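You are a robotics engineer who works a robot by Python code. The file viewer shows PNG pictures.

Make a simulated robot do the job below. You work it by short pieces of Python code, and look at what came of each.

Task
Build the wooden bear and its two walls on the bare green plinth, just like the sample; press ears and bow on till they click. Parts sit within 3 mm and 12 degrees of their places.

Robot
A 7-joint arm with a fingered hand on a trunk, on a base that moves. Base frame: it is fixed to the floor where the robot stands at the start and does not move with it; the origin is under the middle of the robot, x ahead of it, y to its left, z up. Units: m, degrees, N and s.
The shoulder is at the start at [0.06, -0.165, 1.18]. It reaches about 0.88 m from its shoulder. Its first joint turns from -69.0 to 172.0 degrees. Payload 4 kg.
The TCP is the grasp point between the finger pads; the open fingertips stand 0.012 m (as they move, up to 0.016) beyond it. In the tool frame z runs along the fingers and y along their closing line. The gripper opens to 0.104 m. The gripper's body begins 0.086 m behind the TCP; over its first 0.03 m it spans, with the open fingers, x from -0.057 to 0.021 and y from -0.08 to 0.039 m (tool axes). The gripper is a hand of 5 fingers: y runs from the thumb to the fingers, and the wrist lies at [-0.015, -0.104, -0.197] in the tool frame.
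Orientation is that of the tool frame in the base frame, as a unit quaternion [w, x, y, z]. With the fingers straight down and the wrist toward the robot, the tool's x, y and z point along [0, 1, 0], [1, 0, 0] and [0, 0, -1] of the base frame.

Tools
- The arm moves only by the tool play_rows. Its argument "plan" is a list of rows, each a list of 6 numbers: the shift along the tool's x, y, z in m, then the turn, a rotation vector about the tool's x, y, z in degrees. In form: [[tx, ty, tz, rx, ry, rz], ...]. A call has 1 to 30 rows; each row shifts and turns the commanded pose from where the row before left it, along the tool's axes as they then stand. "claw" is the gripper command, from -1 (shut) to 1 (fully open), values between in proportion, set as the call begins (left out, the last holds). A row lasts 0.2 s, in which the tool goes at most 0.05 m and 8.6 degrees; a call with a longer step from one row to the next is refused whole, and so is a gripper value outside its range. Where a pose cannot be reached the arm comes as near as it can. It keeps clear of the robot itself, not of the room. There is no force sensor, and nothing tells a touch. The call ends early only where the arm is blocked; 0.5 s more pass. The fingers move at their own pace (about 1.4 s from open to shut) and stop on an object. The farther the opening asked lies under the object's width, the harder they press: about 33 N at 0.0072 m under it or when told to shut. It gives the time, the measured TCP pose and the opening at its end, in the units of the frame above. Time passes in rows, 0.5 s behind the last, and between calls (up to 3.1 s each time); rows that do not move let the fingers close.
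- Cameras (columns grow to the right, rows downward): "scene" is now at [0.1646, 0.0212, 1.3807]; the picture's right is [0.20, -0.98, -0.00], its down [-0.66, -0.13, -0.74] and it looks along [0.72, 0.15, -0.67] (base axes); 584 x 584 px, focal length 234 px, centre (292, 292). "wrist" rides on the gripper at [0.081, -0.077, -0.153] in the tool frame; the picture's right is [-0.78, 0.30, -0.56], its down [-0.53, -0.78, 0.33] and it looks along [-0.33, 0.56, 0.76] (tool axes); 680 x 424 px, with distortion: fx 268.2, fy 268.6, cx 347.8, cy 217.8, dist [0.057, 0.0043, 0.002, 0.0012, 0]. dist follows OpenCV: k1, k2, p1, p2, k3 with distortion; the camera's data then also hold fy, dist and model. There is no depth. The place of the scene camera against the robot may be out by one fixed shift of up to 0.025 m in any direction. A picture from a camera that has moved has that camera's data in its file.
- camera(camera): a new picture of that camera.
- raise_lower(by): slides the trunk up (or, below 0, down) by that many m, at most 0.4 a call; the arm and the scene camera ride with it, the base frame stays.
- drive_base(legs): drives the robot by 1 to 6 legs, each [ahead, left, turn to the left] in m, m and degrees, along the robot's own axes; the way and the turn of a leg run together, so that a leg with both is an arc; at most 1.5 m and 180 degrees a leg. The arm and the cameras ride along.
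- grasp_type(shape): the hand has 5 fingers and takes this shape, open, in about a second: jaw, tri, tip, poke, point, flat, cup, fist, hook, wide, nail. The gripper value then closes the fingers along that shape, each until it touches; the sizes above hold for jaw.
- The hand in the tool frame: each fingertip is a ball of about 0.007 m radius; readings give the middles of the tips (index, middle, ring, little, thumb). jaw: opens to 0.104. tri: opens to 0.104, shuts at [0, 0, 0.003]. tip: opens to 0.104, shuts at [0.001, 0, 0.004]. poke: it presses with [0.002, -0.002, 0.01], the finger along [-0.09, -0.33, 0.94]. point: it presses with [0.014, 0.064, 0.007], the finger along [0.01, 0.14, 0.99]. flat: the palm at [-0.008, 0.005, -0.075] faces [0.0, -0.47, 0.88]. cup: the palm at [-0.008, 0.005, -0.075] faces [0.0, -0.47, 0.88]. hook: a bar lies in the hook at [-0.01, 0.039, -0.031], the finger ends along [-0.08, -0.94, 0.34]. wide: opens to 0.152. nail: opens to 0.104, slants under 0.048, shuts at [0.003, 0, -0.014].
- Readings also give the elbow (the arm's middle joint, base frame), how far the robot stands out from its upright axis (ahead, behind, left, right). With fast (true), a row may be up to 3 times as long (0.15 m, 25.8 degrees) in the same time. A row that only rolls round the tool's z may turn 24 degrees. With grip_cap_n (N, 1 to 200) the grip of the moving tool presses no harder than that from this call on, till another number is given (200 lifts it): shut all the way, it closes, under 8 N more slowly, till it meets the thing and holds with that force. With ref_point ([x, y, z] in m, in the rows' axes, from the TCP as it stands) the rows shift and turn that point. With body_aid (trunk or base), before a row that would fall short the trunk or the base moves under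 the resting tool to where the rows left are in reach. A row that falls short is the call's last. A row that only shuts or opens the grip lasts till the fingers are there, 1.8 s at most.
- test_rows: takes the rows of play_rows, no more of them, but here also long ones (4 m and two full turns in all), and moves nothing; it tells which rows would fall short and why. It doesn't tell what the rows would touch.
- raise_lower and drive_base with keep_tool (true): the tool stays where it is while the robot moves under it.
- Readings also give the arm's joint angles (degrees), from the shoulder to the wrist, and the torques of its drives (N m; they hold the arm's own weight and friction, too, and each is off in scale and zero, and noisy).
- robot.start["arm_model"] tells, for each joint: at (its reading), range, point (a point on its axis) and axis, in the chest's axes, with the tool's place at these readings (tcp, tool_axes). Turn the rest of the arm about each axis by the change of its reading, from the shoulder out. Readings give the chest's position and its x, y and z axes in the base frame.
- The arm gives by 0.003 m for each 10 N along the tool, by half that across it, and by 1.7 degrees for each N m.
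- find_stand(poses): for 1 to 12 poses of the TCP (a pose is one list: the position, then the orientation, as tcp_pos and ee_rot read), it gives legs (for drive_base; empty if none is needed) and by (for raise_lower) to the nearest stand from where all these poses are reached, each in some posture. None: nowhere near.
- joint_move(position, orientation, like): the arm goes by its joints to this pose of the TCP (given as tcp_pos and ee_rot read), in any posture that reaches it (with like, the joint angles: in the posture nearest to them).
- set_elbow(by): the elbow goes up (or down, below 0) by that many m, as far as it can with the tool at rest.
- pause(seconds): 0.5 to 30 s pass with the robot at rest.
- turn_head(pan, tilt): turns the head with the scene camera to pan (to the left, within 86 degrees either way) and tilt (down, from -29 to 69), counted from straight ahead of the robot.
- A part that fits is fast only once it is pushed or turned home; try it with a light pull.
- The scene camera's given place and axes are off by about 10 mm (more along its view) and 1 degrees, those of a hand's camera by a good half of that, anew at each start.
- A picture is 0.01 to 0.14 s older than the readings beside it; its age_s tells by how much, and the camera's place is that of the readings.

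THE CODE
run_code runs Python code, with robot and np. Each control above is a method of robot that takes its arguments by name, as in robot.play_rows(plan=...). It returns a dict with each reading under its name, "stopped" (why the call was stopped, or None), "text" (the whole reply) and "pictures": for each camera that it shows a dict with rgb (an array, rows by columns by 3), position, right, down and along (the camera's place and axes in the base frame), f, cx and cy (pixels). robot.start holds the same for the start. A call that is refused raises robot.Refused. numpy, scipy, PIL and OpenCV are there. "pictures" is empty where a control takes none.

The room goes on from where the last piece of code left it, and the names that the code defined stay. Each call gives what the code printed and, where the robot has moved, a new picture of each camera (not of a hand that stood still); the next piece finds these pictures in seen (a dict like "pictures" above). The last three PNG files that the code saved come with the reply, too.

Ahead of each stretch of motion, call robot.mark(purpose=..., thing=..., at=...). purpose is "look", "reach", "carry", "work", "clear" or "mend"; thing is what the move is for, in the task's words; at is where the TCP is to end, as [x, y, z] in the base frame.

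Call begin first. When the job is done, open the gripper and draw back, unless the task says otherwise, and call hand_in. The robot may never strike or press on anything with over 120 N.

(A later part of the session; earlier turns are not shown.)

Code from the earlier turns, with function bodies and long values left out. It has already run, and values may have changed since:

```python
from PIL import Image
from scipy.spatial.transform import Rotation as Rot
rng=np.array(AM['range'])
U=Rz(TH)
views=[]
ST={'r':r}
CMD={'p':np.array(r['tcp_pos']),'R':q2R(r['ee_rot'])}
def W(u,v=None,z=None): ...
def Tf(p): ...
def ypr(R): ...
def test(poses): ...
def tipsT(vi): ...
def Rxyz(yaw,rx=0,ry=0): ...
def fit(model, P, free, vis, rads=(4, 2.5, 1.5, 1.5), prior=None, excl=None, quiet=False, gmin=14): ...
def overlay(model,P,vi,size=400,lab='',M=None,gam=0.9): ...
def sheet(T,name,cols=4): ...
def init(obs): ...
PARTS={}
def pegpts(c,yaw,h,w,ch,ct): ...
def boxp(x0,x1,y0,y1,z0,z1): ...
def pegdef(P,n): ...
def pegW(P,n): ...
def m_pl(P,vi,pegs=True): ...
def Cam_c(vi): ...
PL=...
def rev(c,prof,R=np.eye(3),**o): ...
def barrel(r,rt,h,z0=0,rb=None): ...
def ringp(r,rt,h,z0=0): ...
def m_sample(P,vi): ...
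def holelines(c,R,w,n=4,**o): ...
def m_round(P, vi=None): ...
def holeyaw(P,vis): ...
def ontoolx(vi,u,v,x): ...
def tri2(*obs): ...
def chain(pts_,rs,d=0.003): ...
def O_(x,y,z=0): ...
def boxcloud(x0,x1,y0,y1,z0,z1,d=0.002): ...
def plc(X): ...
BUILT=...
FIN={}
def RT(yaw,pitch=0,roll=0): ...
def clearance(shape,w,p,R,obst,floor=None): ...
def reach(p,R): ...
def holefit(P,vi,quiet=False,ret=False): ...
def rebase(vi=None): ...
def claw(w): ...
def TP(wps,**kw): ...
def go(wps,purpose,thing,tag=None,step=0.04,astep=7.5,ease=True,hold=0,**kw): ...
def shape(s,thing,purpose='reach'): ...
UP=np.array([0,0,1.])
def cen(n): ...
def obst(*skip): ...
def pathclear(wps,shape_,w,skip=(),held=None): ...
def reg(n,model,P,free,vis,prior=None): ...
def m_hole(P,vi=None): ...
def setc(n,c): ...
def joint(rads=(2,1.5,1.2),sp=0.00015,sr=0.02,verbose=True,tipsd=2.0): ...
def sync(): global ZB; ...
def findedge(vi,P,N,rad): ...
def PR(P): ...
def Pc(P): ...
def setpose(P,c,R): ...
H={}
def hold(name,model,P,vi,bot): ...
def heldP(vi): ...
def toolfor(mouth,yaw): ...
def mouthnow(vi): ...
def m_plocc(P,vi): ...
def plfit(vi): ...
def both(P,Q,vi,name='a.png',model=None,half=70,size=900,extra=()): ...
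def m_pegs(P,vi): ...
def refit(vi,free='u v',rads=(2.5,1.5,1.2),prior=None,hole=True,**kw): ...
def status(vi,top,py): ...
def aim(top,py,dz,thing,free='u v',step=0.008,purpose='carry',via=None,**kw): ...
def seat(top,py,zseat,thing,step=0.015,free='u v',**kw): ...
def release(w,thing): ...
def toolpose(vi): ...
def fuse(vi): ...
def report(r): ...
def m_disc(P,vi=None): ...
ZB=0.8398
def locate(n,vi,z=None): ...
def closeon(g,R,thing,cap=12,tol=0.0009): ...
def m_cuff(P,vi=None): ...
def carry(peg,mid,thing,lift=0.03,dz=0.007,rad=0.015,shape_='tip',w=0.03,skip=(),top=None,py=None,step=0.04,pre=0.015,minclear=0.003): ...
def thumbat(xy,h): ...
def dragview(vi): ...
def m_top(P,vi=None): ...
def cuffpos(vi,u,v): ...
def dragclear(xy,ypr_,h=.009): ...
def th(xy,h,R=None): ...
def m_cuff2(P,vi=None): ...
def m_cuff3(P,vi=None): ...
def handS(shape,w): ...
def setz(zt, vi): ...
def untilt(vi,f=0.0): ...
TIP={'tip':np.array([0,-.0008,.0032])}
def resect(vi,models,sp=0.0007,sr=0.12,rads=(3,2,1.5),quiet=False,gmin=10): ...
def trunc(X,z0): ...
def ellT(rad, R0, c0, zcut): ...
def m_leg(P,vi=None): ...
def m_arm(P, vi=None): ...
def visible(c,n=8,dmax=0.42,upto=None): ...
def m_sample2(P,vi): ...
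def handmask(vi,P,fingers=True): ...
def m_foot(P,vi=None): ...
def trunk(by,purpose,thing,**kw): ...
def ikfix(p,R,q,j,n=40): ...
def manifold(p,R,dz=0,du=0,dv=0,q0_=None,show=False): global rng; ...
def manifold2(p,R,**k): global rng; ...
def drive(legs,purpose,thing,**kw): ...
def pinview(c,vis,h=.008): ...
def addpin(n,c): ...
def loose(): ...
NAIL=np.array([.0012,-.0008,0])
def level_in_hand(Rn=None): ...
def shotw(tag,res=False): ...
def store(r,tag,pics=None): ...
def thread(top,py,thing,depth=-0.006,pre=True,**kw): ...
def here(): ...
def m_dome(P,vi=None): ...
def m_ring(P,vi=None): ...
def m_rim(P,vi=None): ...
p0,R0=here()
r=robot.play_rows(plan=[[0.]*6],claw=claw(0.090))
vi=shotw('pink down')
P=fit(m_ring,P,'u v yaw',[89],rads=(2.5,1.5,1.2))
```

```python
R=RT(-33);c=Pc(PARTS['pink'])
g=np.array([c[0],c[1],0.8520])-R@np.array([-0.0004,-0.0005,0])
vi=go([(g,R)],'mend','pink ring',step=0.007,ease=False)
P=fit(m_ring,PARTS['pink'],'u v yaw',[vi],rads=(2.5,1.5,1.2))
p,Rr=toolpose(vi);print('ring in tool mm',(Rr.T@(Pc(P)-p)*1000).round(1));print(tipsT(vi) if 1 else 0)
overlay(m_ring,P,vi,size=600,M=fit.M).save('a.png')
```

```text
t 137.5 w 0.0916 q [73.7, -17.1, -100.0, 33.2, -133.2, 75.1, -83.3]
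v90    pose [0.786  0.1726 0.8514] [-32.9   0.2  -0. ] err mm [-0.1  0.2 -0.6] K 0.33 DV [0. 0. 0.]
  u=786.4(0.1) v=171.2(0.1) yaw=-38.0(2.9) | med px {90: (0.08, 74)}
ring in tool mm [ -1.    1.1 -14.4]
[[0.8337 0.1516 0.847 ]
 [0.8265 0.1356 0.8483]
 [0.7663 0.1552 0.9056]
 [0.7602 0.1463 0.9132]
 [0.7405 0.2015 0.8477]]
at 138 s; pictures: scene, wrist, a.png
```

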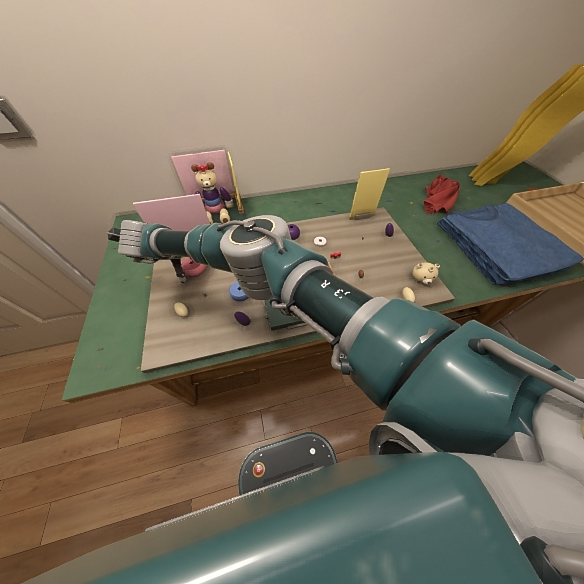

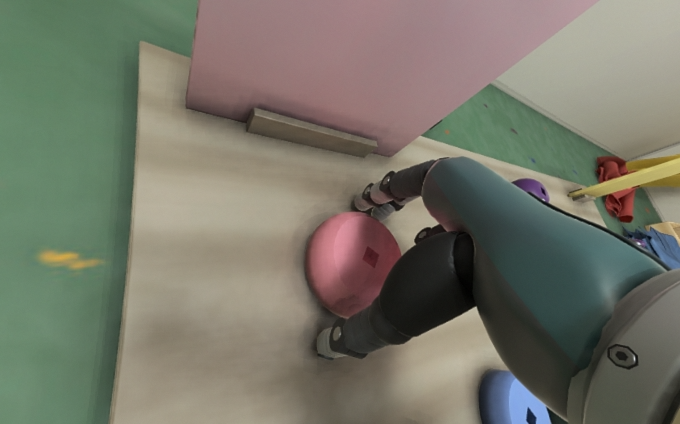

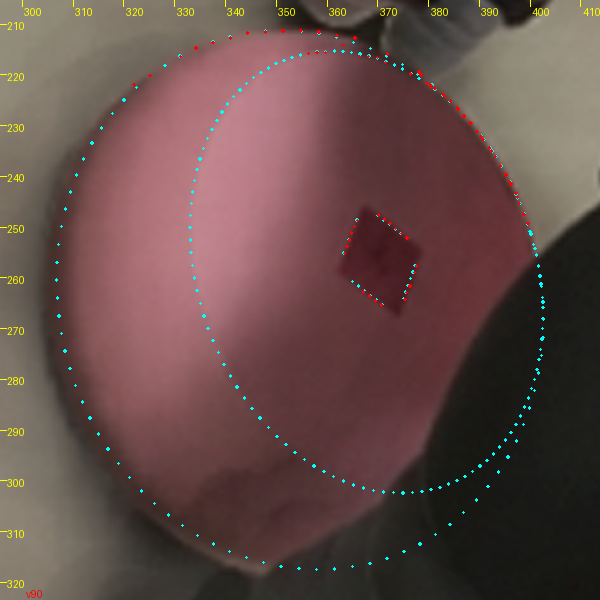

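```python
vi=closeon(Tf(CMD['p']),U.T@CMD['R'],'pink ring',cap=9)
P=fit(m_ring,P,'u v yaw',[vi],rads=(2.5,1.5,1.2))
hold('pink',m_ring,P,vi,[0,0,-0.026])
overlay(m_ring,P,vi,size=500,M=fit.M).save('a.png')
p0,R0=Tf(CMD['p']),U.T@CMD['R']
vi=go([(p0+UP*0.02,R0)],'carry','pink ring',step=0.008,ease=False)
P=refit(vi,'u v z rx ry yaw',hole=False,prior={'z':0.001})
overlay(m_ring,P,vi,size=500,M=fit.M).save('b.png')
print(ST['r']['fingertips'],ST['r']['width'])
```

```text
corr mm 0.0
t 139.1 w 0.0673 q [73.7, -17.1, -100.0, 33.4, -133.2, 75.1, -83.2]
[0.009, 0.0409, 0.0038] [-0.0092, 0.0409, 0.0049] [-0.0003, -0.041, 0.0031]
v91    pose [0.7858 0.1725 0.8514] [-32.9   0.2  -0. ] err mm [-0.2  0.  -0.4] K 0 DV [0. 0. 0.]
  u=786.9(0.1) v=171.1(0.1) yaw=-38.1(2.7) | med px {91: (0.08, 73)}
   in hand: origin [ -0.5   1.7 -14.4] mouth [-0.5  1.6 11.6]
t 140.2 w 0.066 q [76.0, -15.5, -99.3, 37.4, -132.3, 77.7, -82.7]
v92    pose [0.7862 0.1722 0.8721] [-32.9   0.1  -0. ] err mm [ 0.2 -0.2  0.3] K 0.35 DV [0. 0. 0.]
  u=786.9(0.3) v=171.3(0.7) z=886.3(0.8) rx=0.3(0.5) ry=-0.4(0.8) yaw=-39.1(4.4) | med px {92: (0.06, 63)}
   slip mm [-0.41  0.43 -0.14] deg [np.float64(0.3), np.float64(-0.4), np.float64(-1.0)]
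   in hand: origin [ -0.4   1.1 -14.2] mouth [-0.2  1.1 11.8]
[[0.0079, 0.0405, 0.0041], [-0.0092, 0.0409, 0.0049], [-0.0253, -0.0053, -0.0641], [-0.0365, -0.0058, -0.0706], [-0.0003, -0.041, 0.0031]] 0.066
at 140 s; pictures: scene, wrist, a.png, b.png
```

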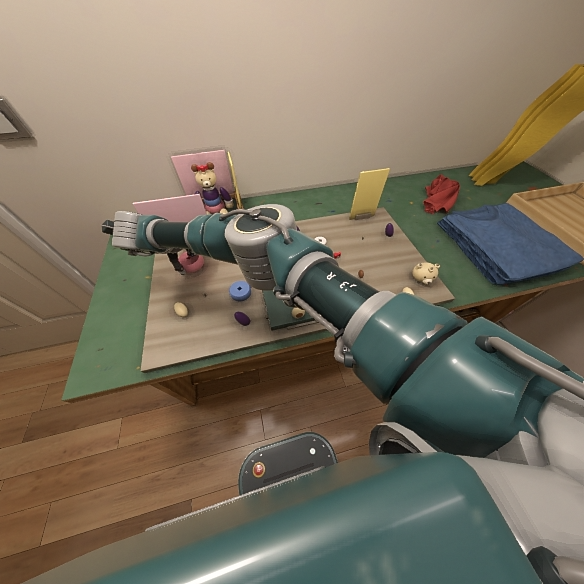

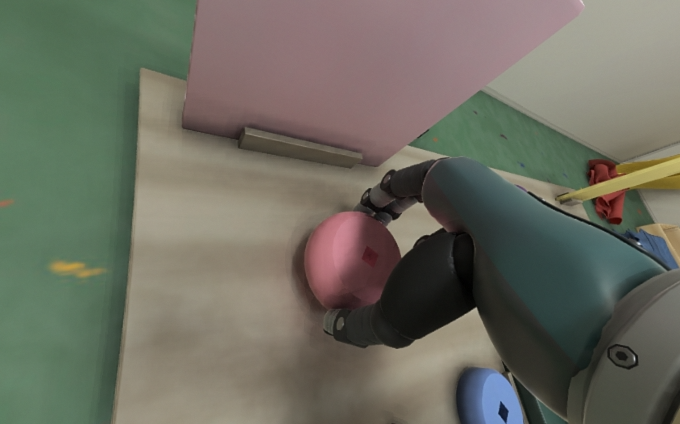

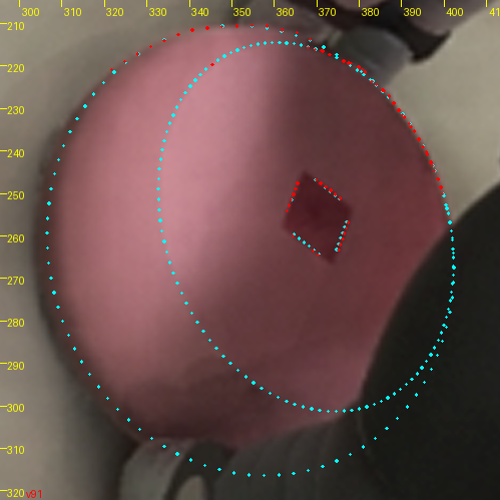

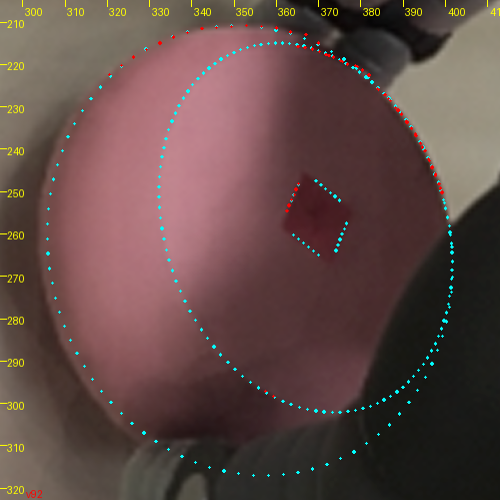

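```python
level_in_hand()
vi,top,py=carry('post',[(0.745,0.10,0.965),(0.66,-0.06,1.015)],'pink ring',lift=0.025,dz=0.008,rad=0.037,shape_='tri',w=0.066,step=0.035)
P=refit(vi,'u v yaw',hole=False)
status(vi,top,py)
both(P,PL,vi,half=100)
print(ST['r']['fingertips'],ST['r']['width'])
```

```text
hover [ 0.629  -0.1211  0.9985] [ 5.5503 -0.     -0.    ]
clearance (np.float64(0.0245), 'post', array([ 0.642, -0.096,  1.015]))
t 143.3 w 0.0652 q [88.2, 60.5, -95.4, 124.7, -129.1, 68.0, -111.6]
v93    pose [ 0.6287 -0.1217  0.9968] [5.4 0.1 0.2] err mm [-0.4 -0.6 -1.8] K 0.99 DV [-0.3 -0.   0.3]
  u=629.9(0.0) v=-122.0(0.1) yaw=0.2(1.4) | med px {93: (0.12, 91)}
   slip mm [ 0.16 -0.21  0.  ] deg [np.float64(0.0), np.float64(0.0), np.float64(1.0)]
   in hand: origin [ -0.4   1.2 -14.2] mouth [-0.4  1.2 11.8]
>> mouth-target mm [-0.21 -0.73  6.23] tilt 0.2 -0.0 yaw err 0.9
[[0.0079, 0.0405, 0.0041], [-0.0092, 0.0409, 0.0049], [-0.0245, -0.0046, -0.0649], [-0.0372, -0.0053, -0.0712], [-0.0003, -0.041, 0.0031]] 0.0652
at 143 s; pictures: scene, wrist, a.png
```

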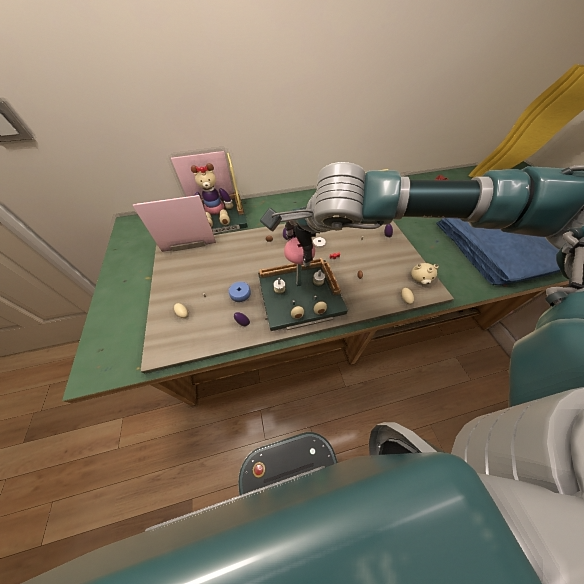

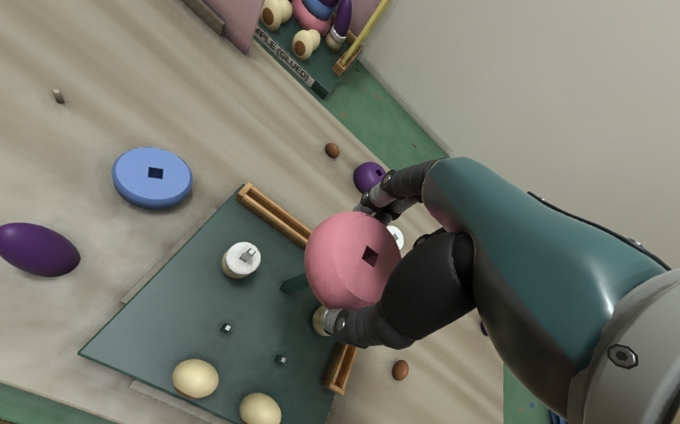

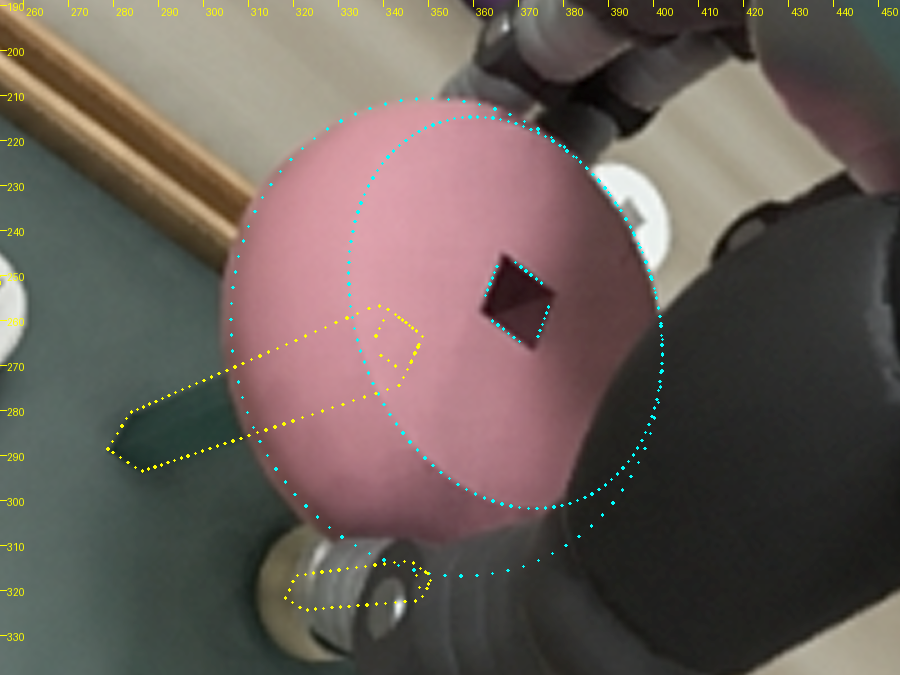

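```python
print(holefit(P,vi))
vi,e=aim(top,py,0.003,'pink ring',free='u v yaw',hole=False)
both(heldP(vi),PL,vi,half=100)
```

```text
hole v93: du=0.05 dv=-0.18 yaw=0.9(0.3) size=10.88 blur=0.49 rms=8.2 n=809
(np.float64(0.9322674996097108), np.float64(0.2707362951470922), array([ 0.63  , -0.1222,  1.011 ]))
t 144.5 w 0.0652 q [87.9, 59.8, -95.6, 124.6, -129.8, 68.8, -110.6]
v94    pose [ 0.6288 -0.1205  0.9929] [ 4.8 -0.1 -0.3] err mm [-0.1  0.4 -0.6] K 0.51 DV [-0.1  0.5  1.1]
  u=630.1(0.0) v=-120.7(0.1) yaw=-0.7(1.4) | med px {94: (0.14, 91)}
   slip mm [-0.   -0.01  0.  ] deg [np.float64(0.0), np.float64(0.0), np.float64(-0.3)]
   in hand: origin [ -0.4   1.2 -14.2] mouth [-0.4  1.2 11.8]
>> mouth-target mm [-0.09  0.32  2.38] tilt -0.3 0.0 yaw err -0.1
at 145 s; pictures: scene, wrist, a.png
```

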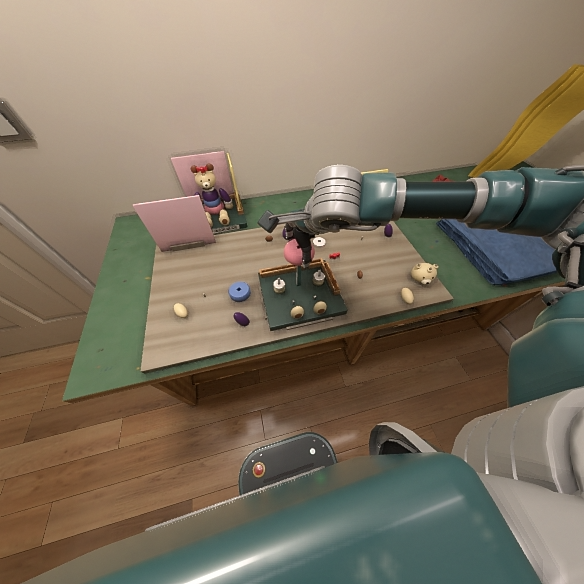

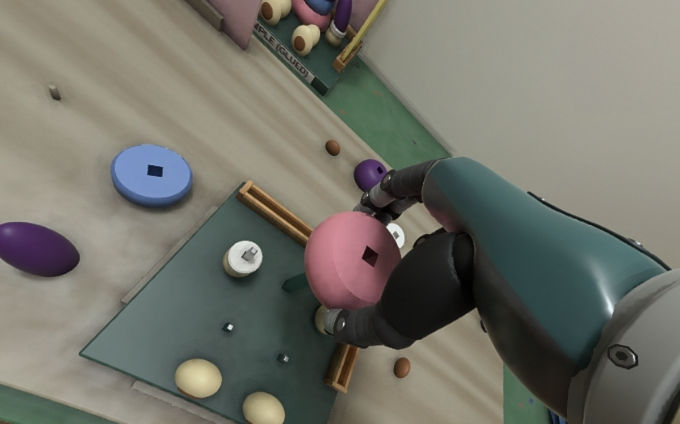

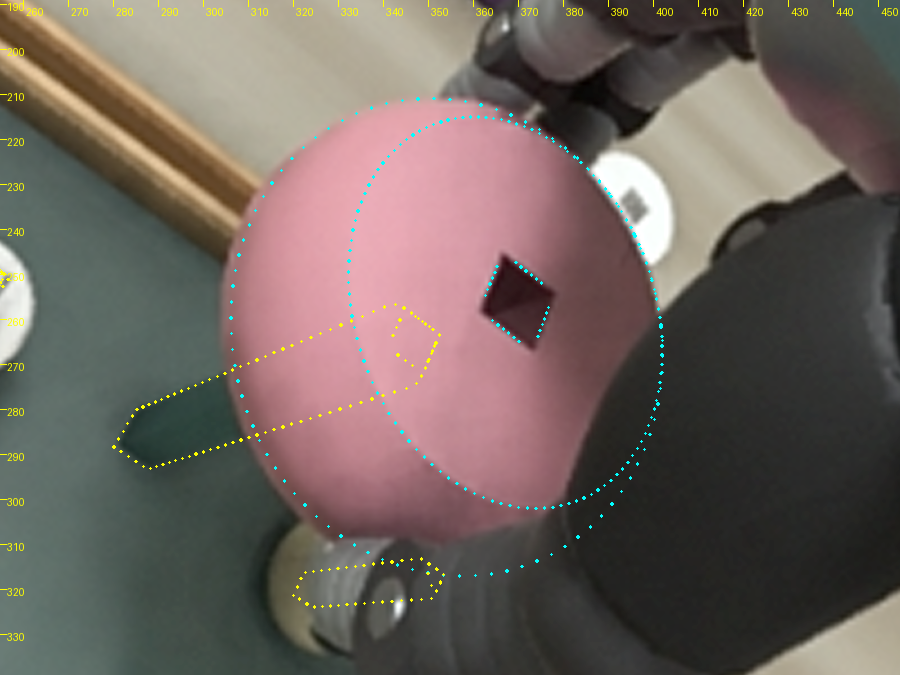

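```python
vi,e,ok=thread(top,py,'pink ring',depth=-0.008,pre=False,free='u v yaw',hole=False)
both(heldP(vi),PL,vi,half=100)
print(ST['r']['fingertips'],ST['r']['width'])
```

```text
t 145.4 w 0.0652 q [86.6, 59.7, -96.1, 124.2, -131.5, 68.0, -110.0]
v95    pose [ 0.6296 -0.1211  0.9824] [ 4.7  0.1 -0.3] err mm [ 0.7 -0.2 -0.1] K 0.37 DV [-0.6  0.1  1. ]
  u=631.4(0.0) v=-121.5(0.1) yaw=-0.4(1.5) | med px {95: (0.11, 91)}
   slip mm [ 0.53 -0.11  0.  ] deg [np.float64(0.0), np.float64(0.0), np.float64(0.5)]
   in hand: origin [ -0.6   1.8 -14.2] mouth [-0.6  1.8 11.8]
>> mouth-target mm [ 1.26 -0.42 -8.12] tilt -0.3 -0.1 yaw err 0.3
entered [11.81, -0.28, 6.06, 1.66, -0.38, -0.48, 0.09]
[[0.0087, 0.0409, 0.0033], [-0.0092, 0.0409, 0.0049], [-0.0245, -0.0046, -0.0649], [-0.0372, -0.0053, -0.0712], [-0.0003, -0.041, 0.0031]] 0.0652
at 145 s; pictures: scene, wrist, a.png
```

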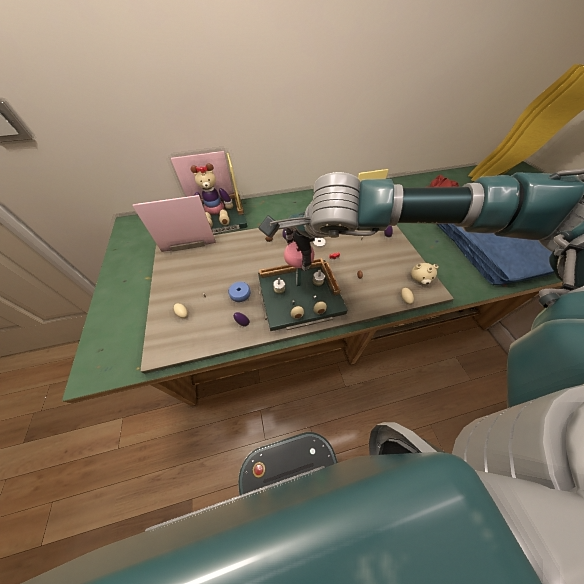

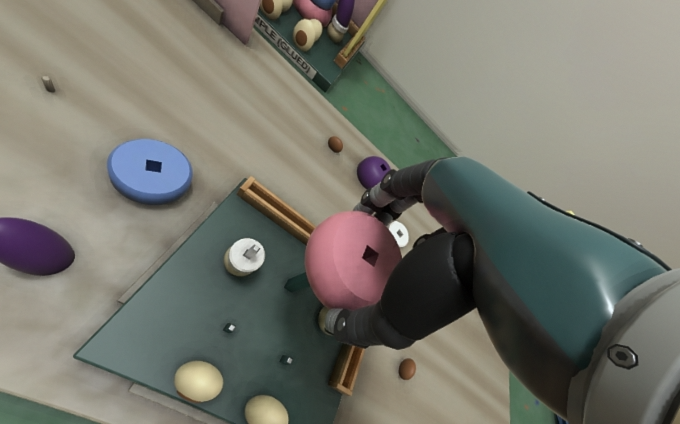

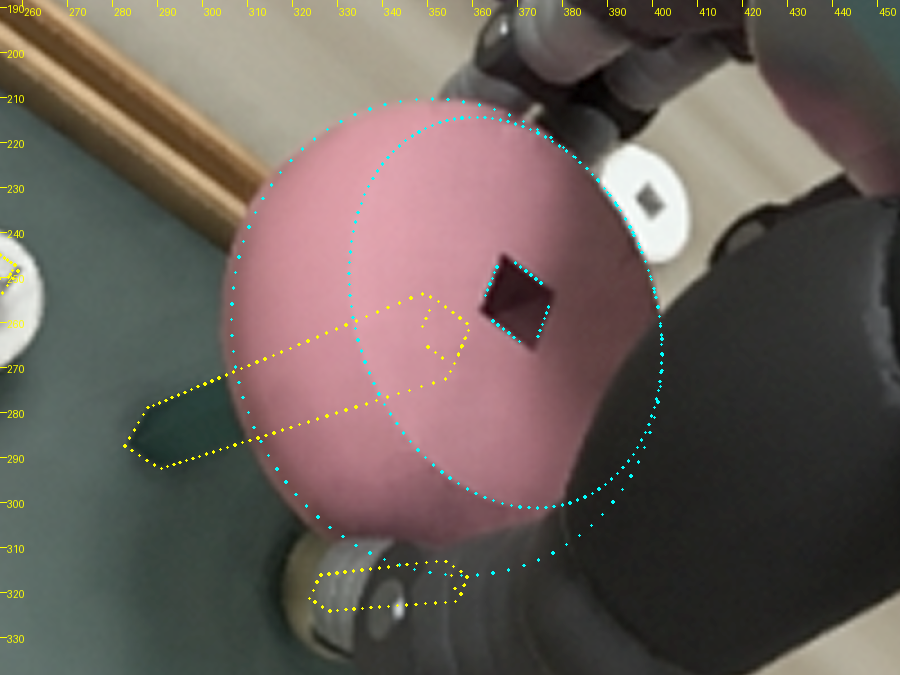

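```python
p0,R0=Tf(CMD['p']),U.T@CMD['R']
for d in (0.06,0.066,0.07,0.074,0.078):
    print(d,clearance('tri',0.066,p0-UP*d,R0,obst('pink')))
vi=go([(p0-UP*0.072,R0)],'carry','pink ring',step=0.012,ease=True)
P=refit(vi,'u v yaw',hole=False);status(vi,top,py)
both(P,PL,vi,half=100)
print(ST['r']['fingertips'],ST['r']['width'],ST['r']['joint torques'])
```

```text
0.06 (np.float64(0.013104400978172618), 'post')
0.066 (np.float64(0.012004491406709497), 'post')
0.07 (np.float64(0.00834878422433649), 'post')
0.074 (np.float64(0.0048299202360548455), 'post')
0.078 (np.float64(0.0013544584488229695), 'post')
t 147.4 w 0.0657 q [77.8, 58.0, -99.2, 120.6, -142.6, 62.5, -105.6]
v96    pose [ 0.6287 -0.1211  0.9117] [ 4.8 -0.1 -0.2] err mm [-0.5 -0.1  1.2] K 0.73 DV [ 0.  -0.3  0.3]
  u=630.6(0.1) v=-121.2(0.1) yaw=-0.5(2.2) | med px {96: (0.15, 66)}
   slip mm [0.04 0.24 0.  ] deg [np.float64(0.0), np.float64(0.0), np.float64(-0.2)]
   in hand: origin [ -0.3   1.8 -14.2] mouth [-0.3  1.8 11.8]
>> mouth-target mm [  0.37  -0.12 -78.86] tilt -0.2 0.1 yaw err 0.2
[[0.0087, 0.0409, 0.0033], [-0.0092, 0.0409, 0.0049], [-0.0245, -0.0046, -0.0649], [-0.0372, -0.0053, -0.0712], [0.0, -0.0394, 0.0026]] 0.0657 [11.14, 0.43, 5.54, 2.47, -0.18, -0.42, 0.08]
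at 147 s; pictures: scene, wrist, a.png
```

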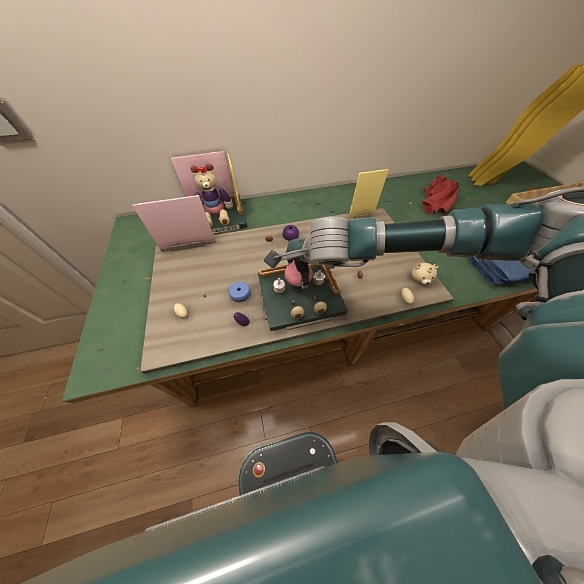

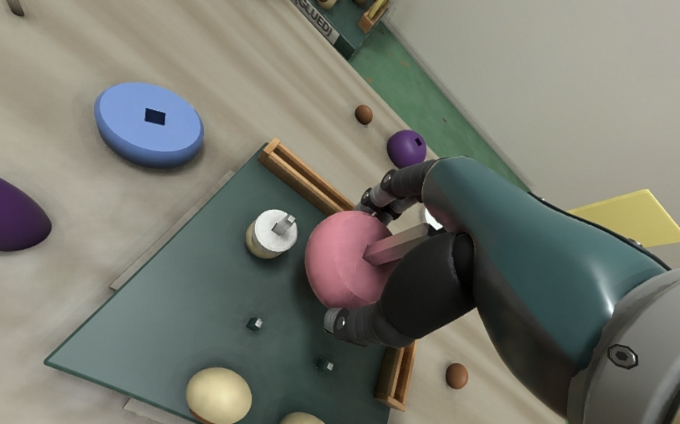

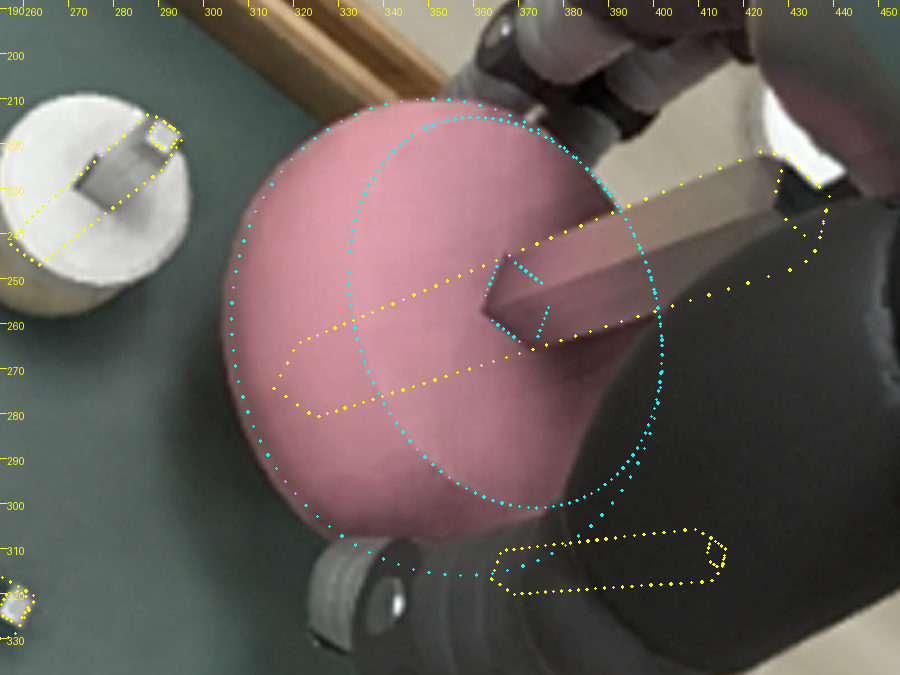

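```python
vi=release(0.085,'pink ring')
Pp=dict(ST['last']['P'],u=PL['pu'],v=PL['pv'],z=PL['pz']+0.026,rx=0,ry=0,yaw=PL['pyaw'])
Pf=fit(m_ring,Pp,'u v z',[vi],rads=(3,2,1.5))
print('seat err mm',((Pc(Pf)-Pc(Pp))*1000).round(1))
both(Pp,PL,vi,model=m_ring,half=100)
print(list(FIN),list(BUILT))
```

```text
t 149.0 w 0.0857 q [77.8, 57.9, -99.2, 120.6, -142.6, 62.5, -105.6]
v97    pose [ 0.628  -0.1206  0.9111] [ 4.8 -0.2 -0.2] err mm [-0.9  0.4 -0.3] K 0 DV [ 0.  -0.2  0.1]
  u=628.9(0.2) v=-120.5(0.2) z=890.1(0.3) | med px {97: (0.24, 107)}
seat err mm [-1.3  0.7  2.5]
['legL', 'footL', 'handL', 'cuffL', 'armL', 'earL', 'legR', 'footR', 'handR', 'cuffR', 'armR', 'earR', 'pink', 'blue', 'chest', 'collar', 'head', 'bow'] ['post', 'slotB', 'slotS', 'aL', 'aR', 'lL', 'lR', 'fL', 'fR', 'pin_footL', 'pin_footR']
at 149 s; pictures: scene, wrist, a.png
```

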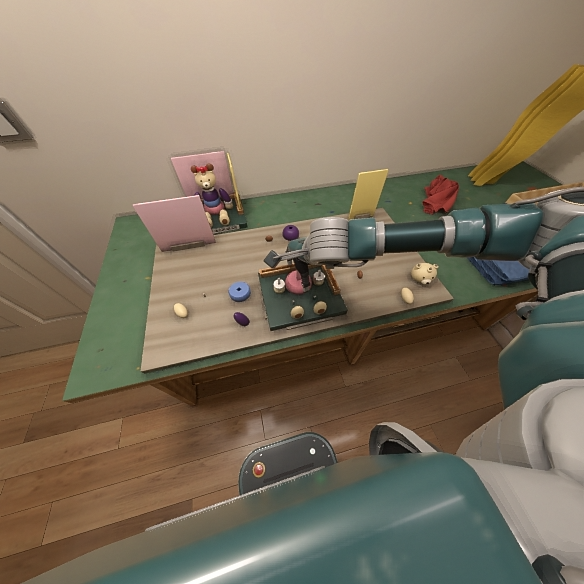

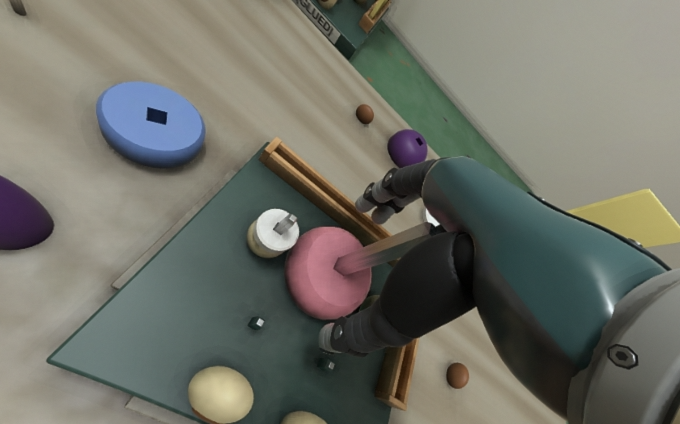

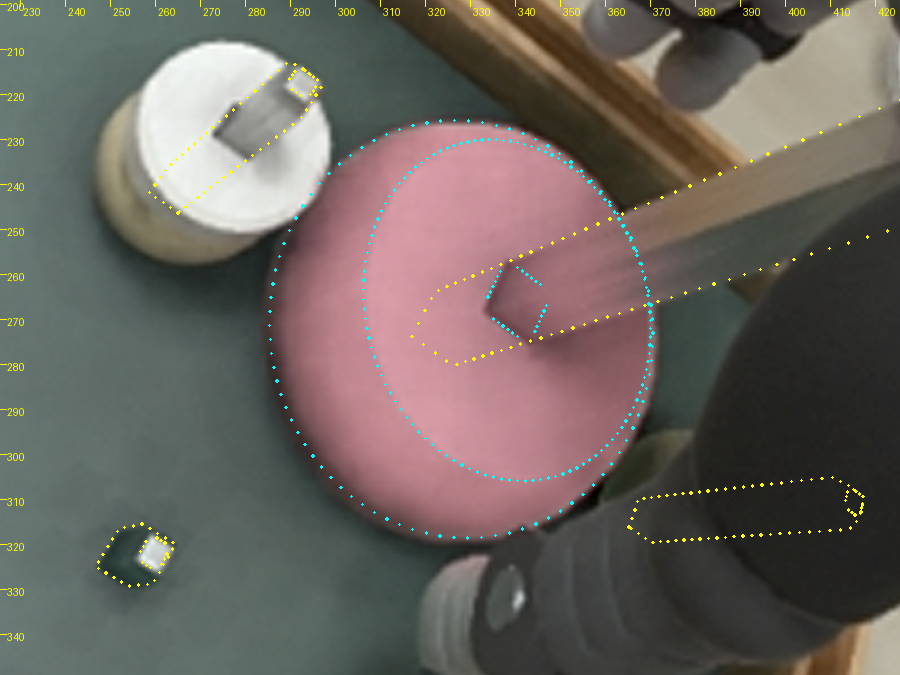

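```python
print(rng)
TIL=np.radians(20.2);LA=np.array([0,np.sin(TIL),np.cos(TIL)])
def armgrasp(psi,roll,s=0.004):
    ps=np.radians(psi);y=np.cos(ps)*np.array([1,0,0])+np.sin(ps)*np.array([0,np.cos(TIL),-np.sin(TIL)])
    z=-UP-(-UP@y)*y;z/=np.linalg.norm(z);Rg=np.c_[np.cross(y,z),y,z]@Rot.from_euler('y',roll,degrees=True).as_matrix()
    return LA*s-Rg@TIP['tri'],Rg
def partpose(P): return Pc(P),PR(P)
topL,pyL=pegW(PL,'aL');topR,pyR=pegW(PL,'aR')
AM=np.array([0,-0.0055,-0.0172])
RpL=Rxyz(pyL+180);cL=np.array([topL[0],topL[1],PL['pz']+0.033])-RpL@AM
print(cL,FIN['armL'].mean(0))
for psi in range(-180,180,15):
    g,Rg=armgrasp(psi,0);row=[]
    for c_,R_ in (partpose(PARTS['armL']),partpose(PARTS['armR']),(cL,RpL)):
        row.append((ypr(U@R_@Rg).round(0),manifold(c_+R_@g,R_@Rg)[0]))
    print(psi,row,clearance('tri',0.036,cL+RpL@g,RpL@Rg,obst('armL')))
```

```text
[[ -66.  170.]
 [ -23.  147.]
 [-147.  147.]
 [   2.  144.]
 [-164.  164.]
 [-115.  115.]
 [-172.  172.]]
[ 0.6227 -0.0705  0.9118] [ 0.6227 -0.0712  0.9137]
-180 [(array([-176.,   -0.,    0.]), np.float64(30.2)), (array([179.,  -0.,   0.]), -99), (array([-1., -0.,  0.]), np.float64(23.2))] (np.float64(-0.007160053713200337), 'post')
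-165 [(array([-162.,    5.,    0.]), np.float64(21.5)), (array([-167.,    5.,    0.]), -99), (array([13.,  5.,  0.]), np.float64(14.8))] (np.float64(-0.0069569503695460395), 'post')
-150 [(array([-148.,   10.,    0.]), np.float64(15.7)), (array([-153.,   10.,    0.]), -99), (array([28., 10., -0.]), np.float64(19.1))] (np.float64(-0.007304883674359673), 'post')
-135 [(array([-133.,   14.,    0.]), np.float64(10.2)), (array([-138.,   14.,    0.]), -99), (array([43., 14.,  0.]), np.float64(25.8))] (np.float64(-0.003716668444706131), 'post')
-120 [(array([-118.,   17.,   -0.]), np.float64(7.6)), (array([-123.,   17.,    0.]), -99), (array([58., 17.,  0.]), -99)] (np.float64(0.005753011507414881), 'post')
-105 [(array([-102.,   19.,   -0.]), np.float64(5.5)), (array([-107.,   19.,   -0.]), -99), (array([73., 19., -0.]), np.float64(-58.6))] (np.float64(0.0031979654534232006), 'post')
-90 [(array([-86.,  20.,   0.]), np.float64(6.1)), (array([-91.,  20.,  -0.]), np.float64(29.9)), (array([89., 20.,  0.]), np.float64(-73.4))] (np.float64(-0.010215331853687861), 'post')
-75 [(array([-70.,  19.,   0.]), np.float64(7.7)), (array([-75.,  19.,   0.]), np.float64(27.1)), (array([105.,  19.,   0.]), np.float64(-84.8))] (np.float64(-0.00968034120570283), 'post')
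-60 [(array([-55.,  17.,   0.]), np.float64(11.5)), (array([-60.,  17.,   0.]), np.float64(21.1)), (array([121.,  17.,   0.]), -99)] (np.float64(0.002014062779824414), 'post')
-45 [(array([-39.,  14.,  -0.]), np.float64(16.6)), (array([-44.,  14.,   0.]), np.float64(20.4)), (array([136.,  14.,   0.]), -99)] (np.float64(0.010487274175496678), 'aL')
-30 [(array([-25.,  10.,   0.]), np.float64(19.8)), (array([-30.,  10.,   0.]), np.float64(29.7)), (array([151.,  10.,   0.]), -99)] (np.float64(0.011649276529048565), 'aL')
-15 [(array([-10.,   5.,  -0.]), np.float64(18.7)), (array([-15.,   5.,   0.]), np.float64(19.9)), (array([165.,   5.,   0.]), np.float64(22.2))] (np.float64(0.013626619527608724), 'aL')
0 [(array([ 4., -0.,  0.]), np.float64(18.7)), (array([-1., -0.,  0.]), np.float64(-24.7)), (array([179.,  -0.,   0.]), np.float64(23.7))] (np.float64(0.013895402046581521), 'aL')
15 [(array([18., -5.,  0.]), np.float64(22.0)), (array([13., -5.,  0.]), np.float64(-54.8)), (array([-167.,   -5.,    0.]), np.float64(25.1))] (np.float64(0.01272583691372026), 'aL')
30 [(array([ 32., -10.,   0.]), np.float64(30.0)), (array([ 27., -10.,   0.]), -99), (array([-152.,  -10.,    0.]), np.float64(26.5))] (np.float64(0.010609850207412314), 'aL')
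45 [(array([ 47., -14.,   0.]), np.float64(34.4)), (array([ 42., -14.,   0.]), -99), (array([-137.,  -14.,    0.]), np.float64(27.7))] (np.float64(0.008501194791475184), 'aL')
60 [(array([ 62., -17.,   0.]), np.float64(19.1)), (array([ 57., -17.,   0.]), -99), (array([-122.,  -17.,    0.]), np.float64(29.0))] (np.float64(0.007094950152653252), 'aL')
75 [(array([ 78., -19.,   0.]), np.float64(-4.3)), (array([ 73., -19.,   0.]), -99), (array([-107.,  -19.,    0.]), np.float64(30.4))] (np.float64(-0.0018100703338202765), 'post')
90 [(array([ 94., -20.,   0.]), np.float64(-26.1)), (array([ 89., -20.,  -0.]), -99), (array([-91., -20.,   0.]), np.float64(31.1))] (np.float64(-0.008573323902601718), 'post')
105 [(array([110., -19.,   0.]), np.float64(-45.9)), (array([105., -19.,   0.]), -99), (array([-75., -19.,   0.]), np.float64(31.2))] (np.float64(-0.009118531727281887), 'post')
120 [(array([125., -17.,   0.]), np.float64(-64.9)), (array([120., -17.,   0.]), -99), (array([-59., -17.,   0.]), np.float64(31.4))] (np.float64(-0.006708715004588318), 'post')
135 [(array([141., -14.,   0.]), np.float64(-82.9)), (array([136., -14.,   0.]), -99), (array([-44., -14.,   0.]), np.float64(32.1))] (np.float64(-0.008393839104285976), 'post')
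150 [(array([155., -10.,   0.]), np.float64(42.1)), (array([150., -10.,   0.]), -99), (array([-29., -10.,   0.]), np.float64(31.1))] (np.float64(-0.0074301842045778116), 'post')
165 [(array([170.,  -5.,   0.]), np.float64(36.1)), (array([165.,  -5.,   0.]), -99), (array([-15.,  -5.,   0.]), np.float64(26.9))] (np.float64(-0.007208836994313306), 'post')
at 149 s; pictures: none, as the robot has not moved
```

```python
p0,R0=here()
for psi in (0,10,20,30):
    g,Rg=armgrasp(psi,0);c_,R_=partpose(PARTS['armL'])
    pk=(c_+R_@g,R_@Rg);pl=(cL+RpL@g,RpL@Rg)
    wps=[(p0+UP*0.08,R0),(pk[0]+UP*0.05,pk[1]),pk,(pk[0]+UP*0.06,pk[1])]
    for k,(f,h) in enumerate([(0.15,0.095),(0.4,0.11),(0.75,0.11)]):
        m=pk[0]*(1-f)+pl[0]*f;m[2]=pk[0][2]+h
        wps.append((m,Rxyz(-(k+1)*46.2)@pk[1]))
    wps+=[(pl[0]+UP*0.04,pl[1]),pl]
    print(psi);r=test([(W(p),U@R) for p,R in wps])
    print([manifold(p,R) for p,R in wps[3:]])
```

```text
0
every row is in reach
fingertips at the last pose, as now bent (base frame): [[0.551, 0.17, 0.914], [0.544, 0.186, 0.914], [0.589, 0.223, 0.975], [0.585, 0.234, 0.981], [0.639, 0.219, 0.915]]
[(np.float64(19.8), (4, array([  86.,   27., -108.,  124., -142.,   82.,  -76.]))), (np.float64(23.4), (3, array([ 110.,    8., -124.,  115., -105.,   86.,  -31.]))), (np.float64(21.2), (6, array([ 110.,    6., -124.,   98.,  -78.,   94.,   -9.]))), (np.float64(17.8), (3, array([ 108.,   11., -129.,   81.,  -56.,   96.,   11.]))), (np.float64(21.1), (6, array([ 100.,   22., -123.,   72.,  -46.,   94.,   40.]))), (np.float64(23.7), (6, array([  96.,   21., -123.,   70.,  -48.,   91.,   39.])))]
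10
every row is in reach
fingertips at the last pose, as now bent (base frame): [[0.556, 0.164, 0.911], [0.546, 0.178, 0.911], [0.582, 0.22, 0.976], [0.576, 0.23, 0.982], [0.635, 0.226, 0.918]]
[(np.float64(21.0), (4, array([  73.,   32.,  -93.,  123., -142.,   82.,  -98.]))), (np.float64(26.7), (4, array([ 106.,   15., -119.,  117., -111.,   85.,  -41.]))), (np.float64(21.6), (6, array([ 108.,   11., -121.,  103.,  -86.,   93.,  -15.]))), (np.float64(20.8), (6, array([ 108.,   13., -126.,   87.,  -63.,   94.,    8.]))), (np.float64(22.0), (3, array([ 103.,   21., -125.,   76.,  -49.,   92.,   35.]))), (np.float64(23.7), (6, array([  96.,   22., -121.,   74.,  -55.,   91.,   36.])))]
20
every row is in reach
fingertips at the last pose, as now bent (base frame): [[0.562, 0.158, 0.908], [0.551, 0.171, 0.908], [0.576, 0.216, 0.976], [0.569, 0.224, 0.982], [0.63, 0.232, 0.921]]
[(np.float64(23.1), (4, array([  61.,   33.,  -78.,  121., -139.,   83., -118.]))), (np.float64(25.3), (4, array([  97.,   23., -110.,  119., -118.,   88.,  -56.]))), (np.float64(25.3), (3, array([ 110.,   14., -122.,  107.,  -89.,   88.,  -22.]))), (np.float64(22.0), (6, array([ 108.,   17., -123.,   93.,  -71.,   93.,    3.]))), (np.float64(23.6), (6, array([ 103.,   23., -122.,   81.,  -56.,   91.,   31.]))), (np.float64(24.0), (3, array([  98.,   22., -123.,   79.,  -59.,   88.,   30.])))]
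30
every row is in reach
fingertips at the last pose, as now bent (base frame): [[0.57, 0.154, 0.906], [0.556, 0.164, 0.906], [0.571, 0.21, 0.976], [0.562, 0.216, 0.982], [0.623, 0.237, 0.924]]
[(np.float64(25.8), (4, array([  55.,   32.,  -69.,  118., -135.,   85., -135.]))), (np.float64(25.2), (4, array([  89.,   28., -100.,  119., -122.,   89.,  -72.]))), (np.float64(27.5), (6, array([ 107.,   19., -118.,  110.,  -96.,   88.,  -30.]))), (np.float64(22.7), (6, array([ 106.,   20., -120.,   97.,  -78.,   92.,   -3.]))), (np.float64(23.8), (6, array([ 102.,   24., -120.,   86.,  -63.,   91.,   26.]))), (np.float64(26.5), (3, array([  98.,   23., -121.,   84.,  -66.,   88.,   26.])))]
at 149 s; pictures: scene, wrist
```

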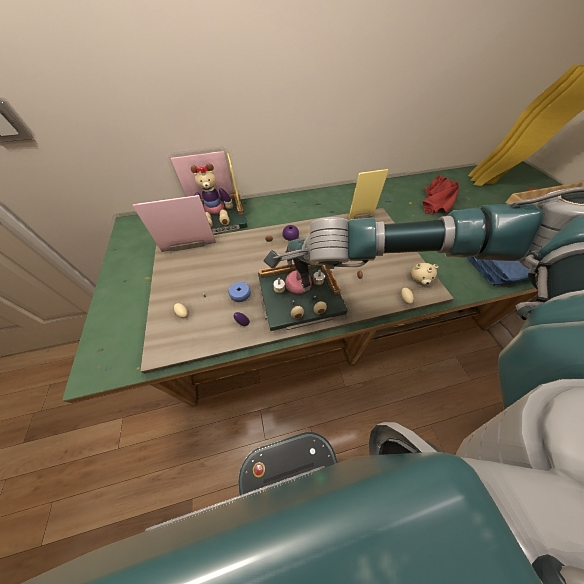

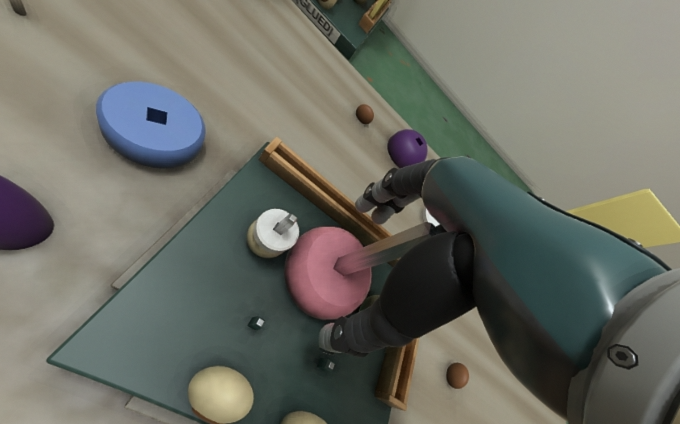

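```python
for psi in (-15,0,15,30):
  for roll in (-20,-14,-8,0):
    g,Rg=armgrasp(psi,roll,0.005);c_,R_=partpose(PARTS['armL'])
    print(psi,roll,'axis in tool',(Rg.T@LA).round(2),'cl',[round(clearance('tri',0.036,cL+RpL@g+UP*dz,RpL@Rg,obst('armL','aL'))[0]*1000,1) for dz in(0,0.007)],'pick',np.round(clearance('tri',0.05,c_+R_@g,R_@Rg,obst('armL'),ZB)[0]*1000,1),manifold(c_+R_@g,R_@Rg)[0],manifold(cL+RpL@g,RpL@Rg)[0])
```

```text
-15 -20 axis in tool [-0.01  0.   -1.  ] cl [np.float64(9.0), np.float64(11.6)] pick 11.5 18.4 29.9
-15 -14 axis in tool [ 0.1  0.  -1. ] cl [np.float64(15.4), np.float64(17.5)] pick 11.6 21.2 28.6
-15 -8 axis in tool [ 0.2   0.   -0.98] cl [np.float64(15.6), np.float64(21.8)] pick 11.6 23.7 25.4
-15 0 axis in tool [ 0.33 -0.   -0.94] cl [np.float64(15.6), np.float64(21.8)] pick 11.6 18.8 22.2
0 -20 axis in tool [ 0.  0. -1.] cl [np.float64(12.9), np.float64(18.6)] pick 11.7 23.6 27.3
0 -14 axis in tool [ 0.11  0.   -0.99] cl [np.float64(16.8), np.float64(23.2)] pick 12.5 24.0 25.9
0 -8 axis in tool [ 0.21  0.   -0.98] cl [np.float64(16.8), np.float64(23.2)] pick 13.3 23.1 25.2
0 0 axis in tool [ 0.35  0.   -0.94] cl [np.float64(16.8), np.float64(23.2)] pick 14.4 18.9 23.7
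15 -20 axis in tool [-0.01 -0.   -1.  ] cl [np.float64(10.1), np.float64(16.1)] pick 8.8 25.9 26.9
15 -14 axis in tool [ 0.1 -0.  -1. ] cl [np.float64(16.3), np.float64(21.8)] pick 9.6 24.5 26.3
15 -8 axis in tool [ 0.2  -0.   -0.98] cl [np.float64(16.8), np.float64(22.6)] pick 10.4 23.2 24.9
15 0 axis in tool [ 0.33  0.   -0.94] cl [np.float64(15.7), np.float64(21.8)] pick 11.5 22.1 25.0
30 -20 axis in tool [-0.04  0.   -1.  ] cl [np.float64(5.7), np.float64(10.9)] pick 6.2 25.2 26.0
30 -14 axis in tool [ 0.06  0.   -1.  ] cl [np.float64(11.6), np.float64(15.6)] pick 6.9 26.6 26.0
30 -8 axis in tool [ 0.17  0.   -0.99] cl [np.float64(15.9), np.float64(21.0)] pick 7.7 28.4 25.4
30 0 axis in tool [ 0.3  -0.   -0.95] cl [np.float64(14.8), np.float64(20.6)] pick 8.8 30.0 26.5
at 149 s; pictures: none, as the robot has not moved
```

```python
p0,R0=Tf(CMD['p']),U.T@CMD['R']
g,Rg=armgrasp(0,-20,0.005);c_,R_=partpose(PARTS['armL']);pk=(c_+R_@g,R_@Rg)
hv=pk[0]-pk[1][:,2]*0.05
wps=[(p0+UP*0.07,R0),(np.array([0.61,-0.06,0.995]),RT(4.5,0,-5)),(hv+[0.005,-0.01,0.03],RT(4,0,-17)),(hv,pk[1])]
print(ypr(U@pk[1]),hv)
assert pathclear(wps,'tri',0.06)>0.004
vi=go(wps,'reach','left arm',claw=claw(0.05))
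P=fit(m_arm,PARTS['armL'],'u v yaw',[vi])
overlay(m_arm,P,vi,size=600,M=fit.M).save('a.png')
print([k for k in range(len(views)) if views[k]['cam']=='wrist' and 0] )
```

```text
[  3.8359  -0.     -20.    ] [0.5608 0.0693 0.9115]
clearance (np.float64(0.0116), 'post', array([ 0.629, -0.121,  0.916]))
t 151.3 w 0.0503 q [84.3, 11.0, -108.4, 113.7, -136.0, 100.7, -82.6]
v98    pose [0.5608 0.0711 0.9128] [  3.7   0.1 -19.8] err mm [0.1 1.8 1.3] K 0.97 DV [0. 0. 0.]
  u=561.9(0.3) v=50.1(0.1) yaw=1.7(2.2) | med px {98: (0.05, 29)}
[]
at 151 s; pictures: scene, wrist, a.png
```

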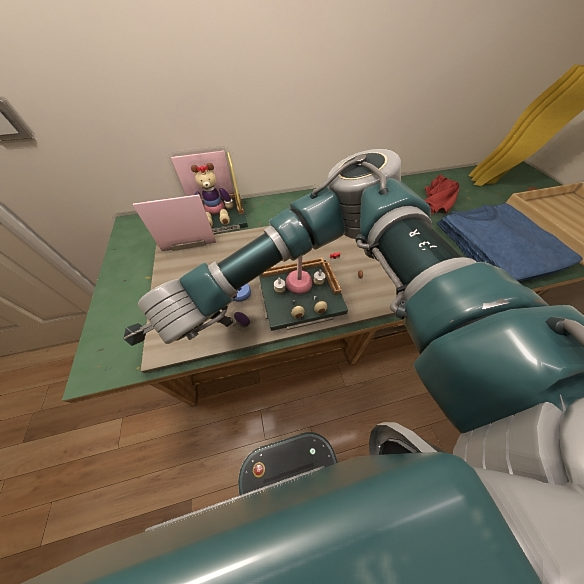

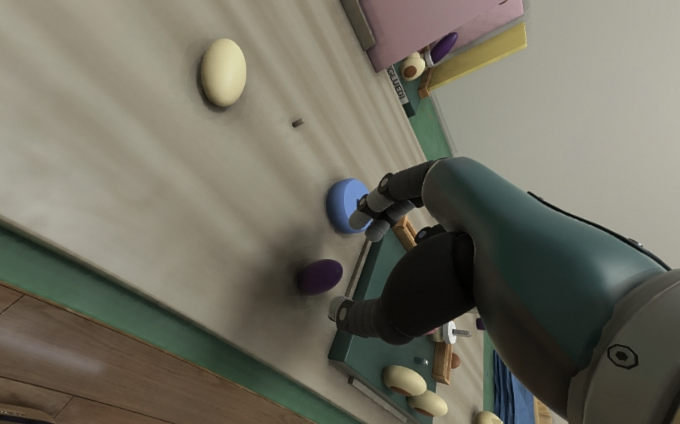

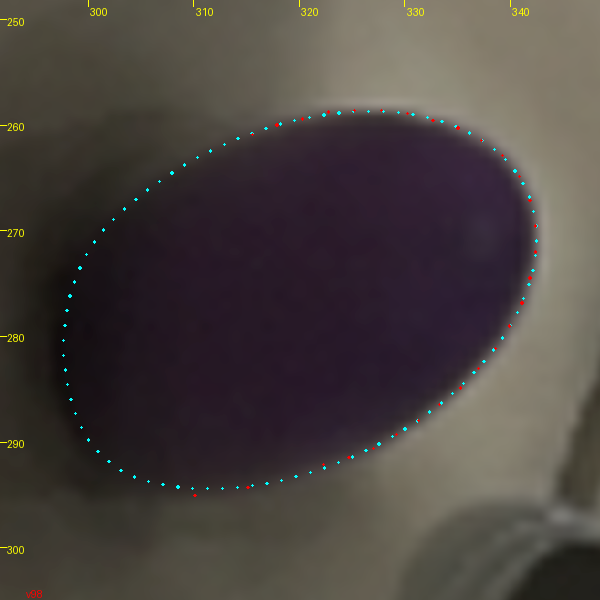

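```python
vs=visible(Pc(P),n=8);print(vs)
Pm=fit(m_arm,P,'u v yaw',vs)
Pm2=fit(m_arm,Pm,'u v z yaw a b c tilt',vs)
sheet([overlay(m_arm,Pm,v,size=250,M=fit.M) for v in vs],'b.png') if 1 else 0
P=fit(m_arm,dict(P,yaw=Pm['yaw']),'u v',[vi]);PARTS['armL']=P
c_,R_=partpose(P);pk=(c_+R_@g,R_@Rg)
vi=go([pk],'reach','left arm',step=0.015)
P=fit(m_arm,P,'u v',[vi]);p,Rr=toolpose(vi);print('grip point in tool mm',(Rr.T@(Pc(P)+PR(P)@LA*0.005-p)*1000).round(1))
overlay(m_arm,P,vi,size=600,M=fit.M).save('a.png');print(ST['r']['fingertips'])
```

```text
[46, 58, 98, 65, 51, 70, 56, 93]
  u=561.4(0.0) v=49.3(0.0) yaw=-2.5(0.3) | med px {46: (0.59, 80), 58: (0.22, 77), 98: (0.71, 31), 65: (0.16, 50), 51: (0.49, 29), 70: (0.29, 11), 56: (0.73, 34), 93: (0.36, 73)}
  u=561.4(0.0) v=49.5(0.0) z=857.1(0.1) yaw=-4.2(0.4) a=14.3(0.0) b=13.2(0.1) c=33.7(0.1) tilt=22.0(0.2) | med px {46: (0.26, 81), 58: (0.47, 78), 98: (0.36, 30), 65: (0.25, 50), 51: (0.57, 30), 70: (0.5, 13), 56: (0.29, 35), 93: (0.4, 73)}
  u=561.4(0.1) v=50.3(0.1) | med px {98: (0.12, 29)}
t 152.7 w 0.0503 q [79.6, 11.6, -112.3, 110.0, -139.4, 99.9, -77.2]
v99    pose [0.5609 0.0514 0.8648] [ -2.4   0.2 -19.8] err mm [-1.2 -1.6  0.3] K 0.76 DV [0. 0. 0.]
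  u=561.2(0.1) v=49.0(0.2) | med px {99: (0.17, 34)}
grip point in tool mm [0.5 0.4 3.2]
[[0.0087, 0.0316, 0.0047], [-0.0084, 0.0321, 0.0043], [-0.0246, -0.0069, -0.0549], [-0.0355, -0.0078, -0.0604], [-0.0001, -0.0325, 0.0031]]
at 153 s; pictures: scene, wrist, b.png, a.png
```

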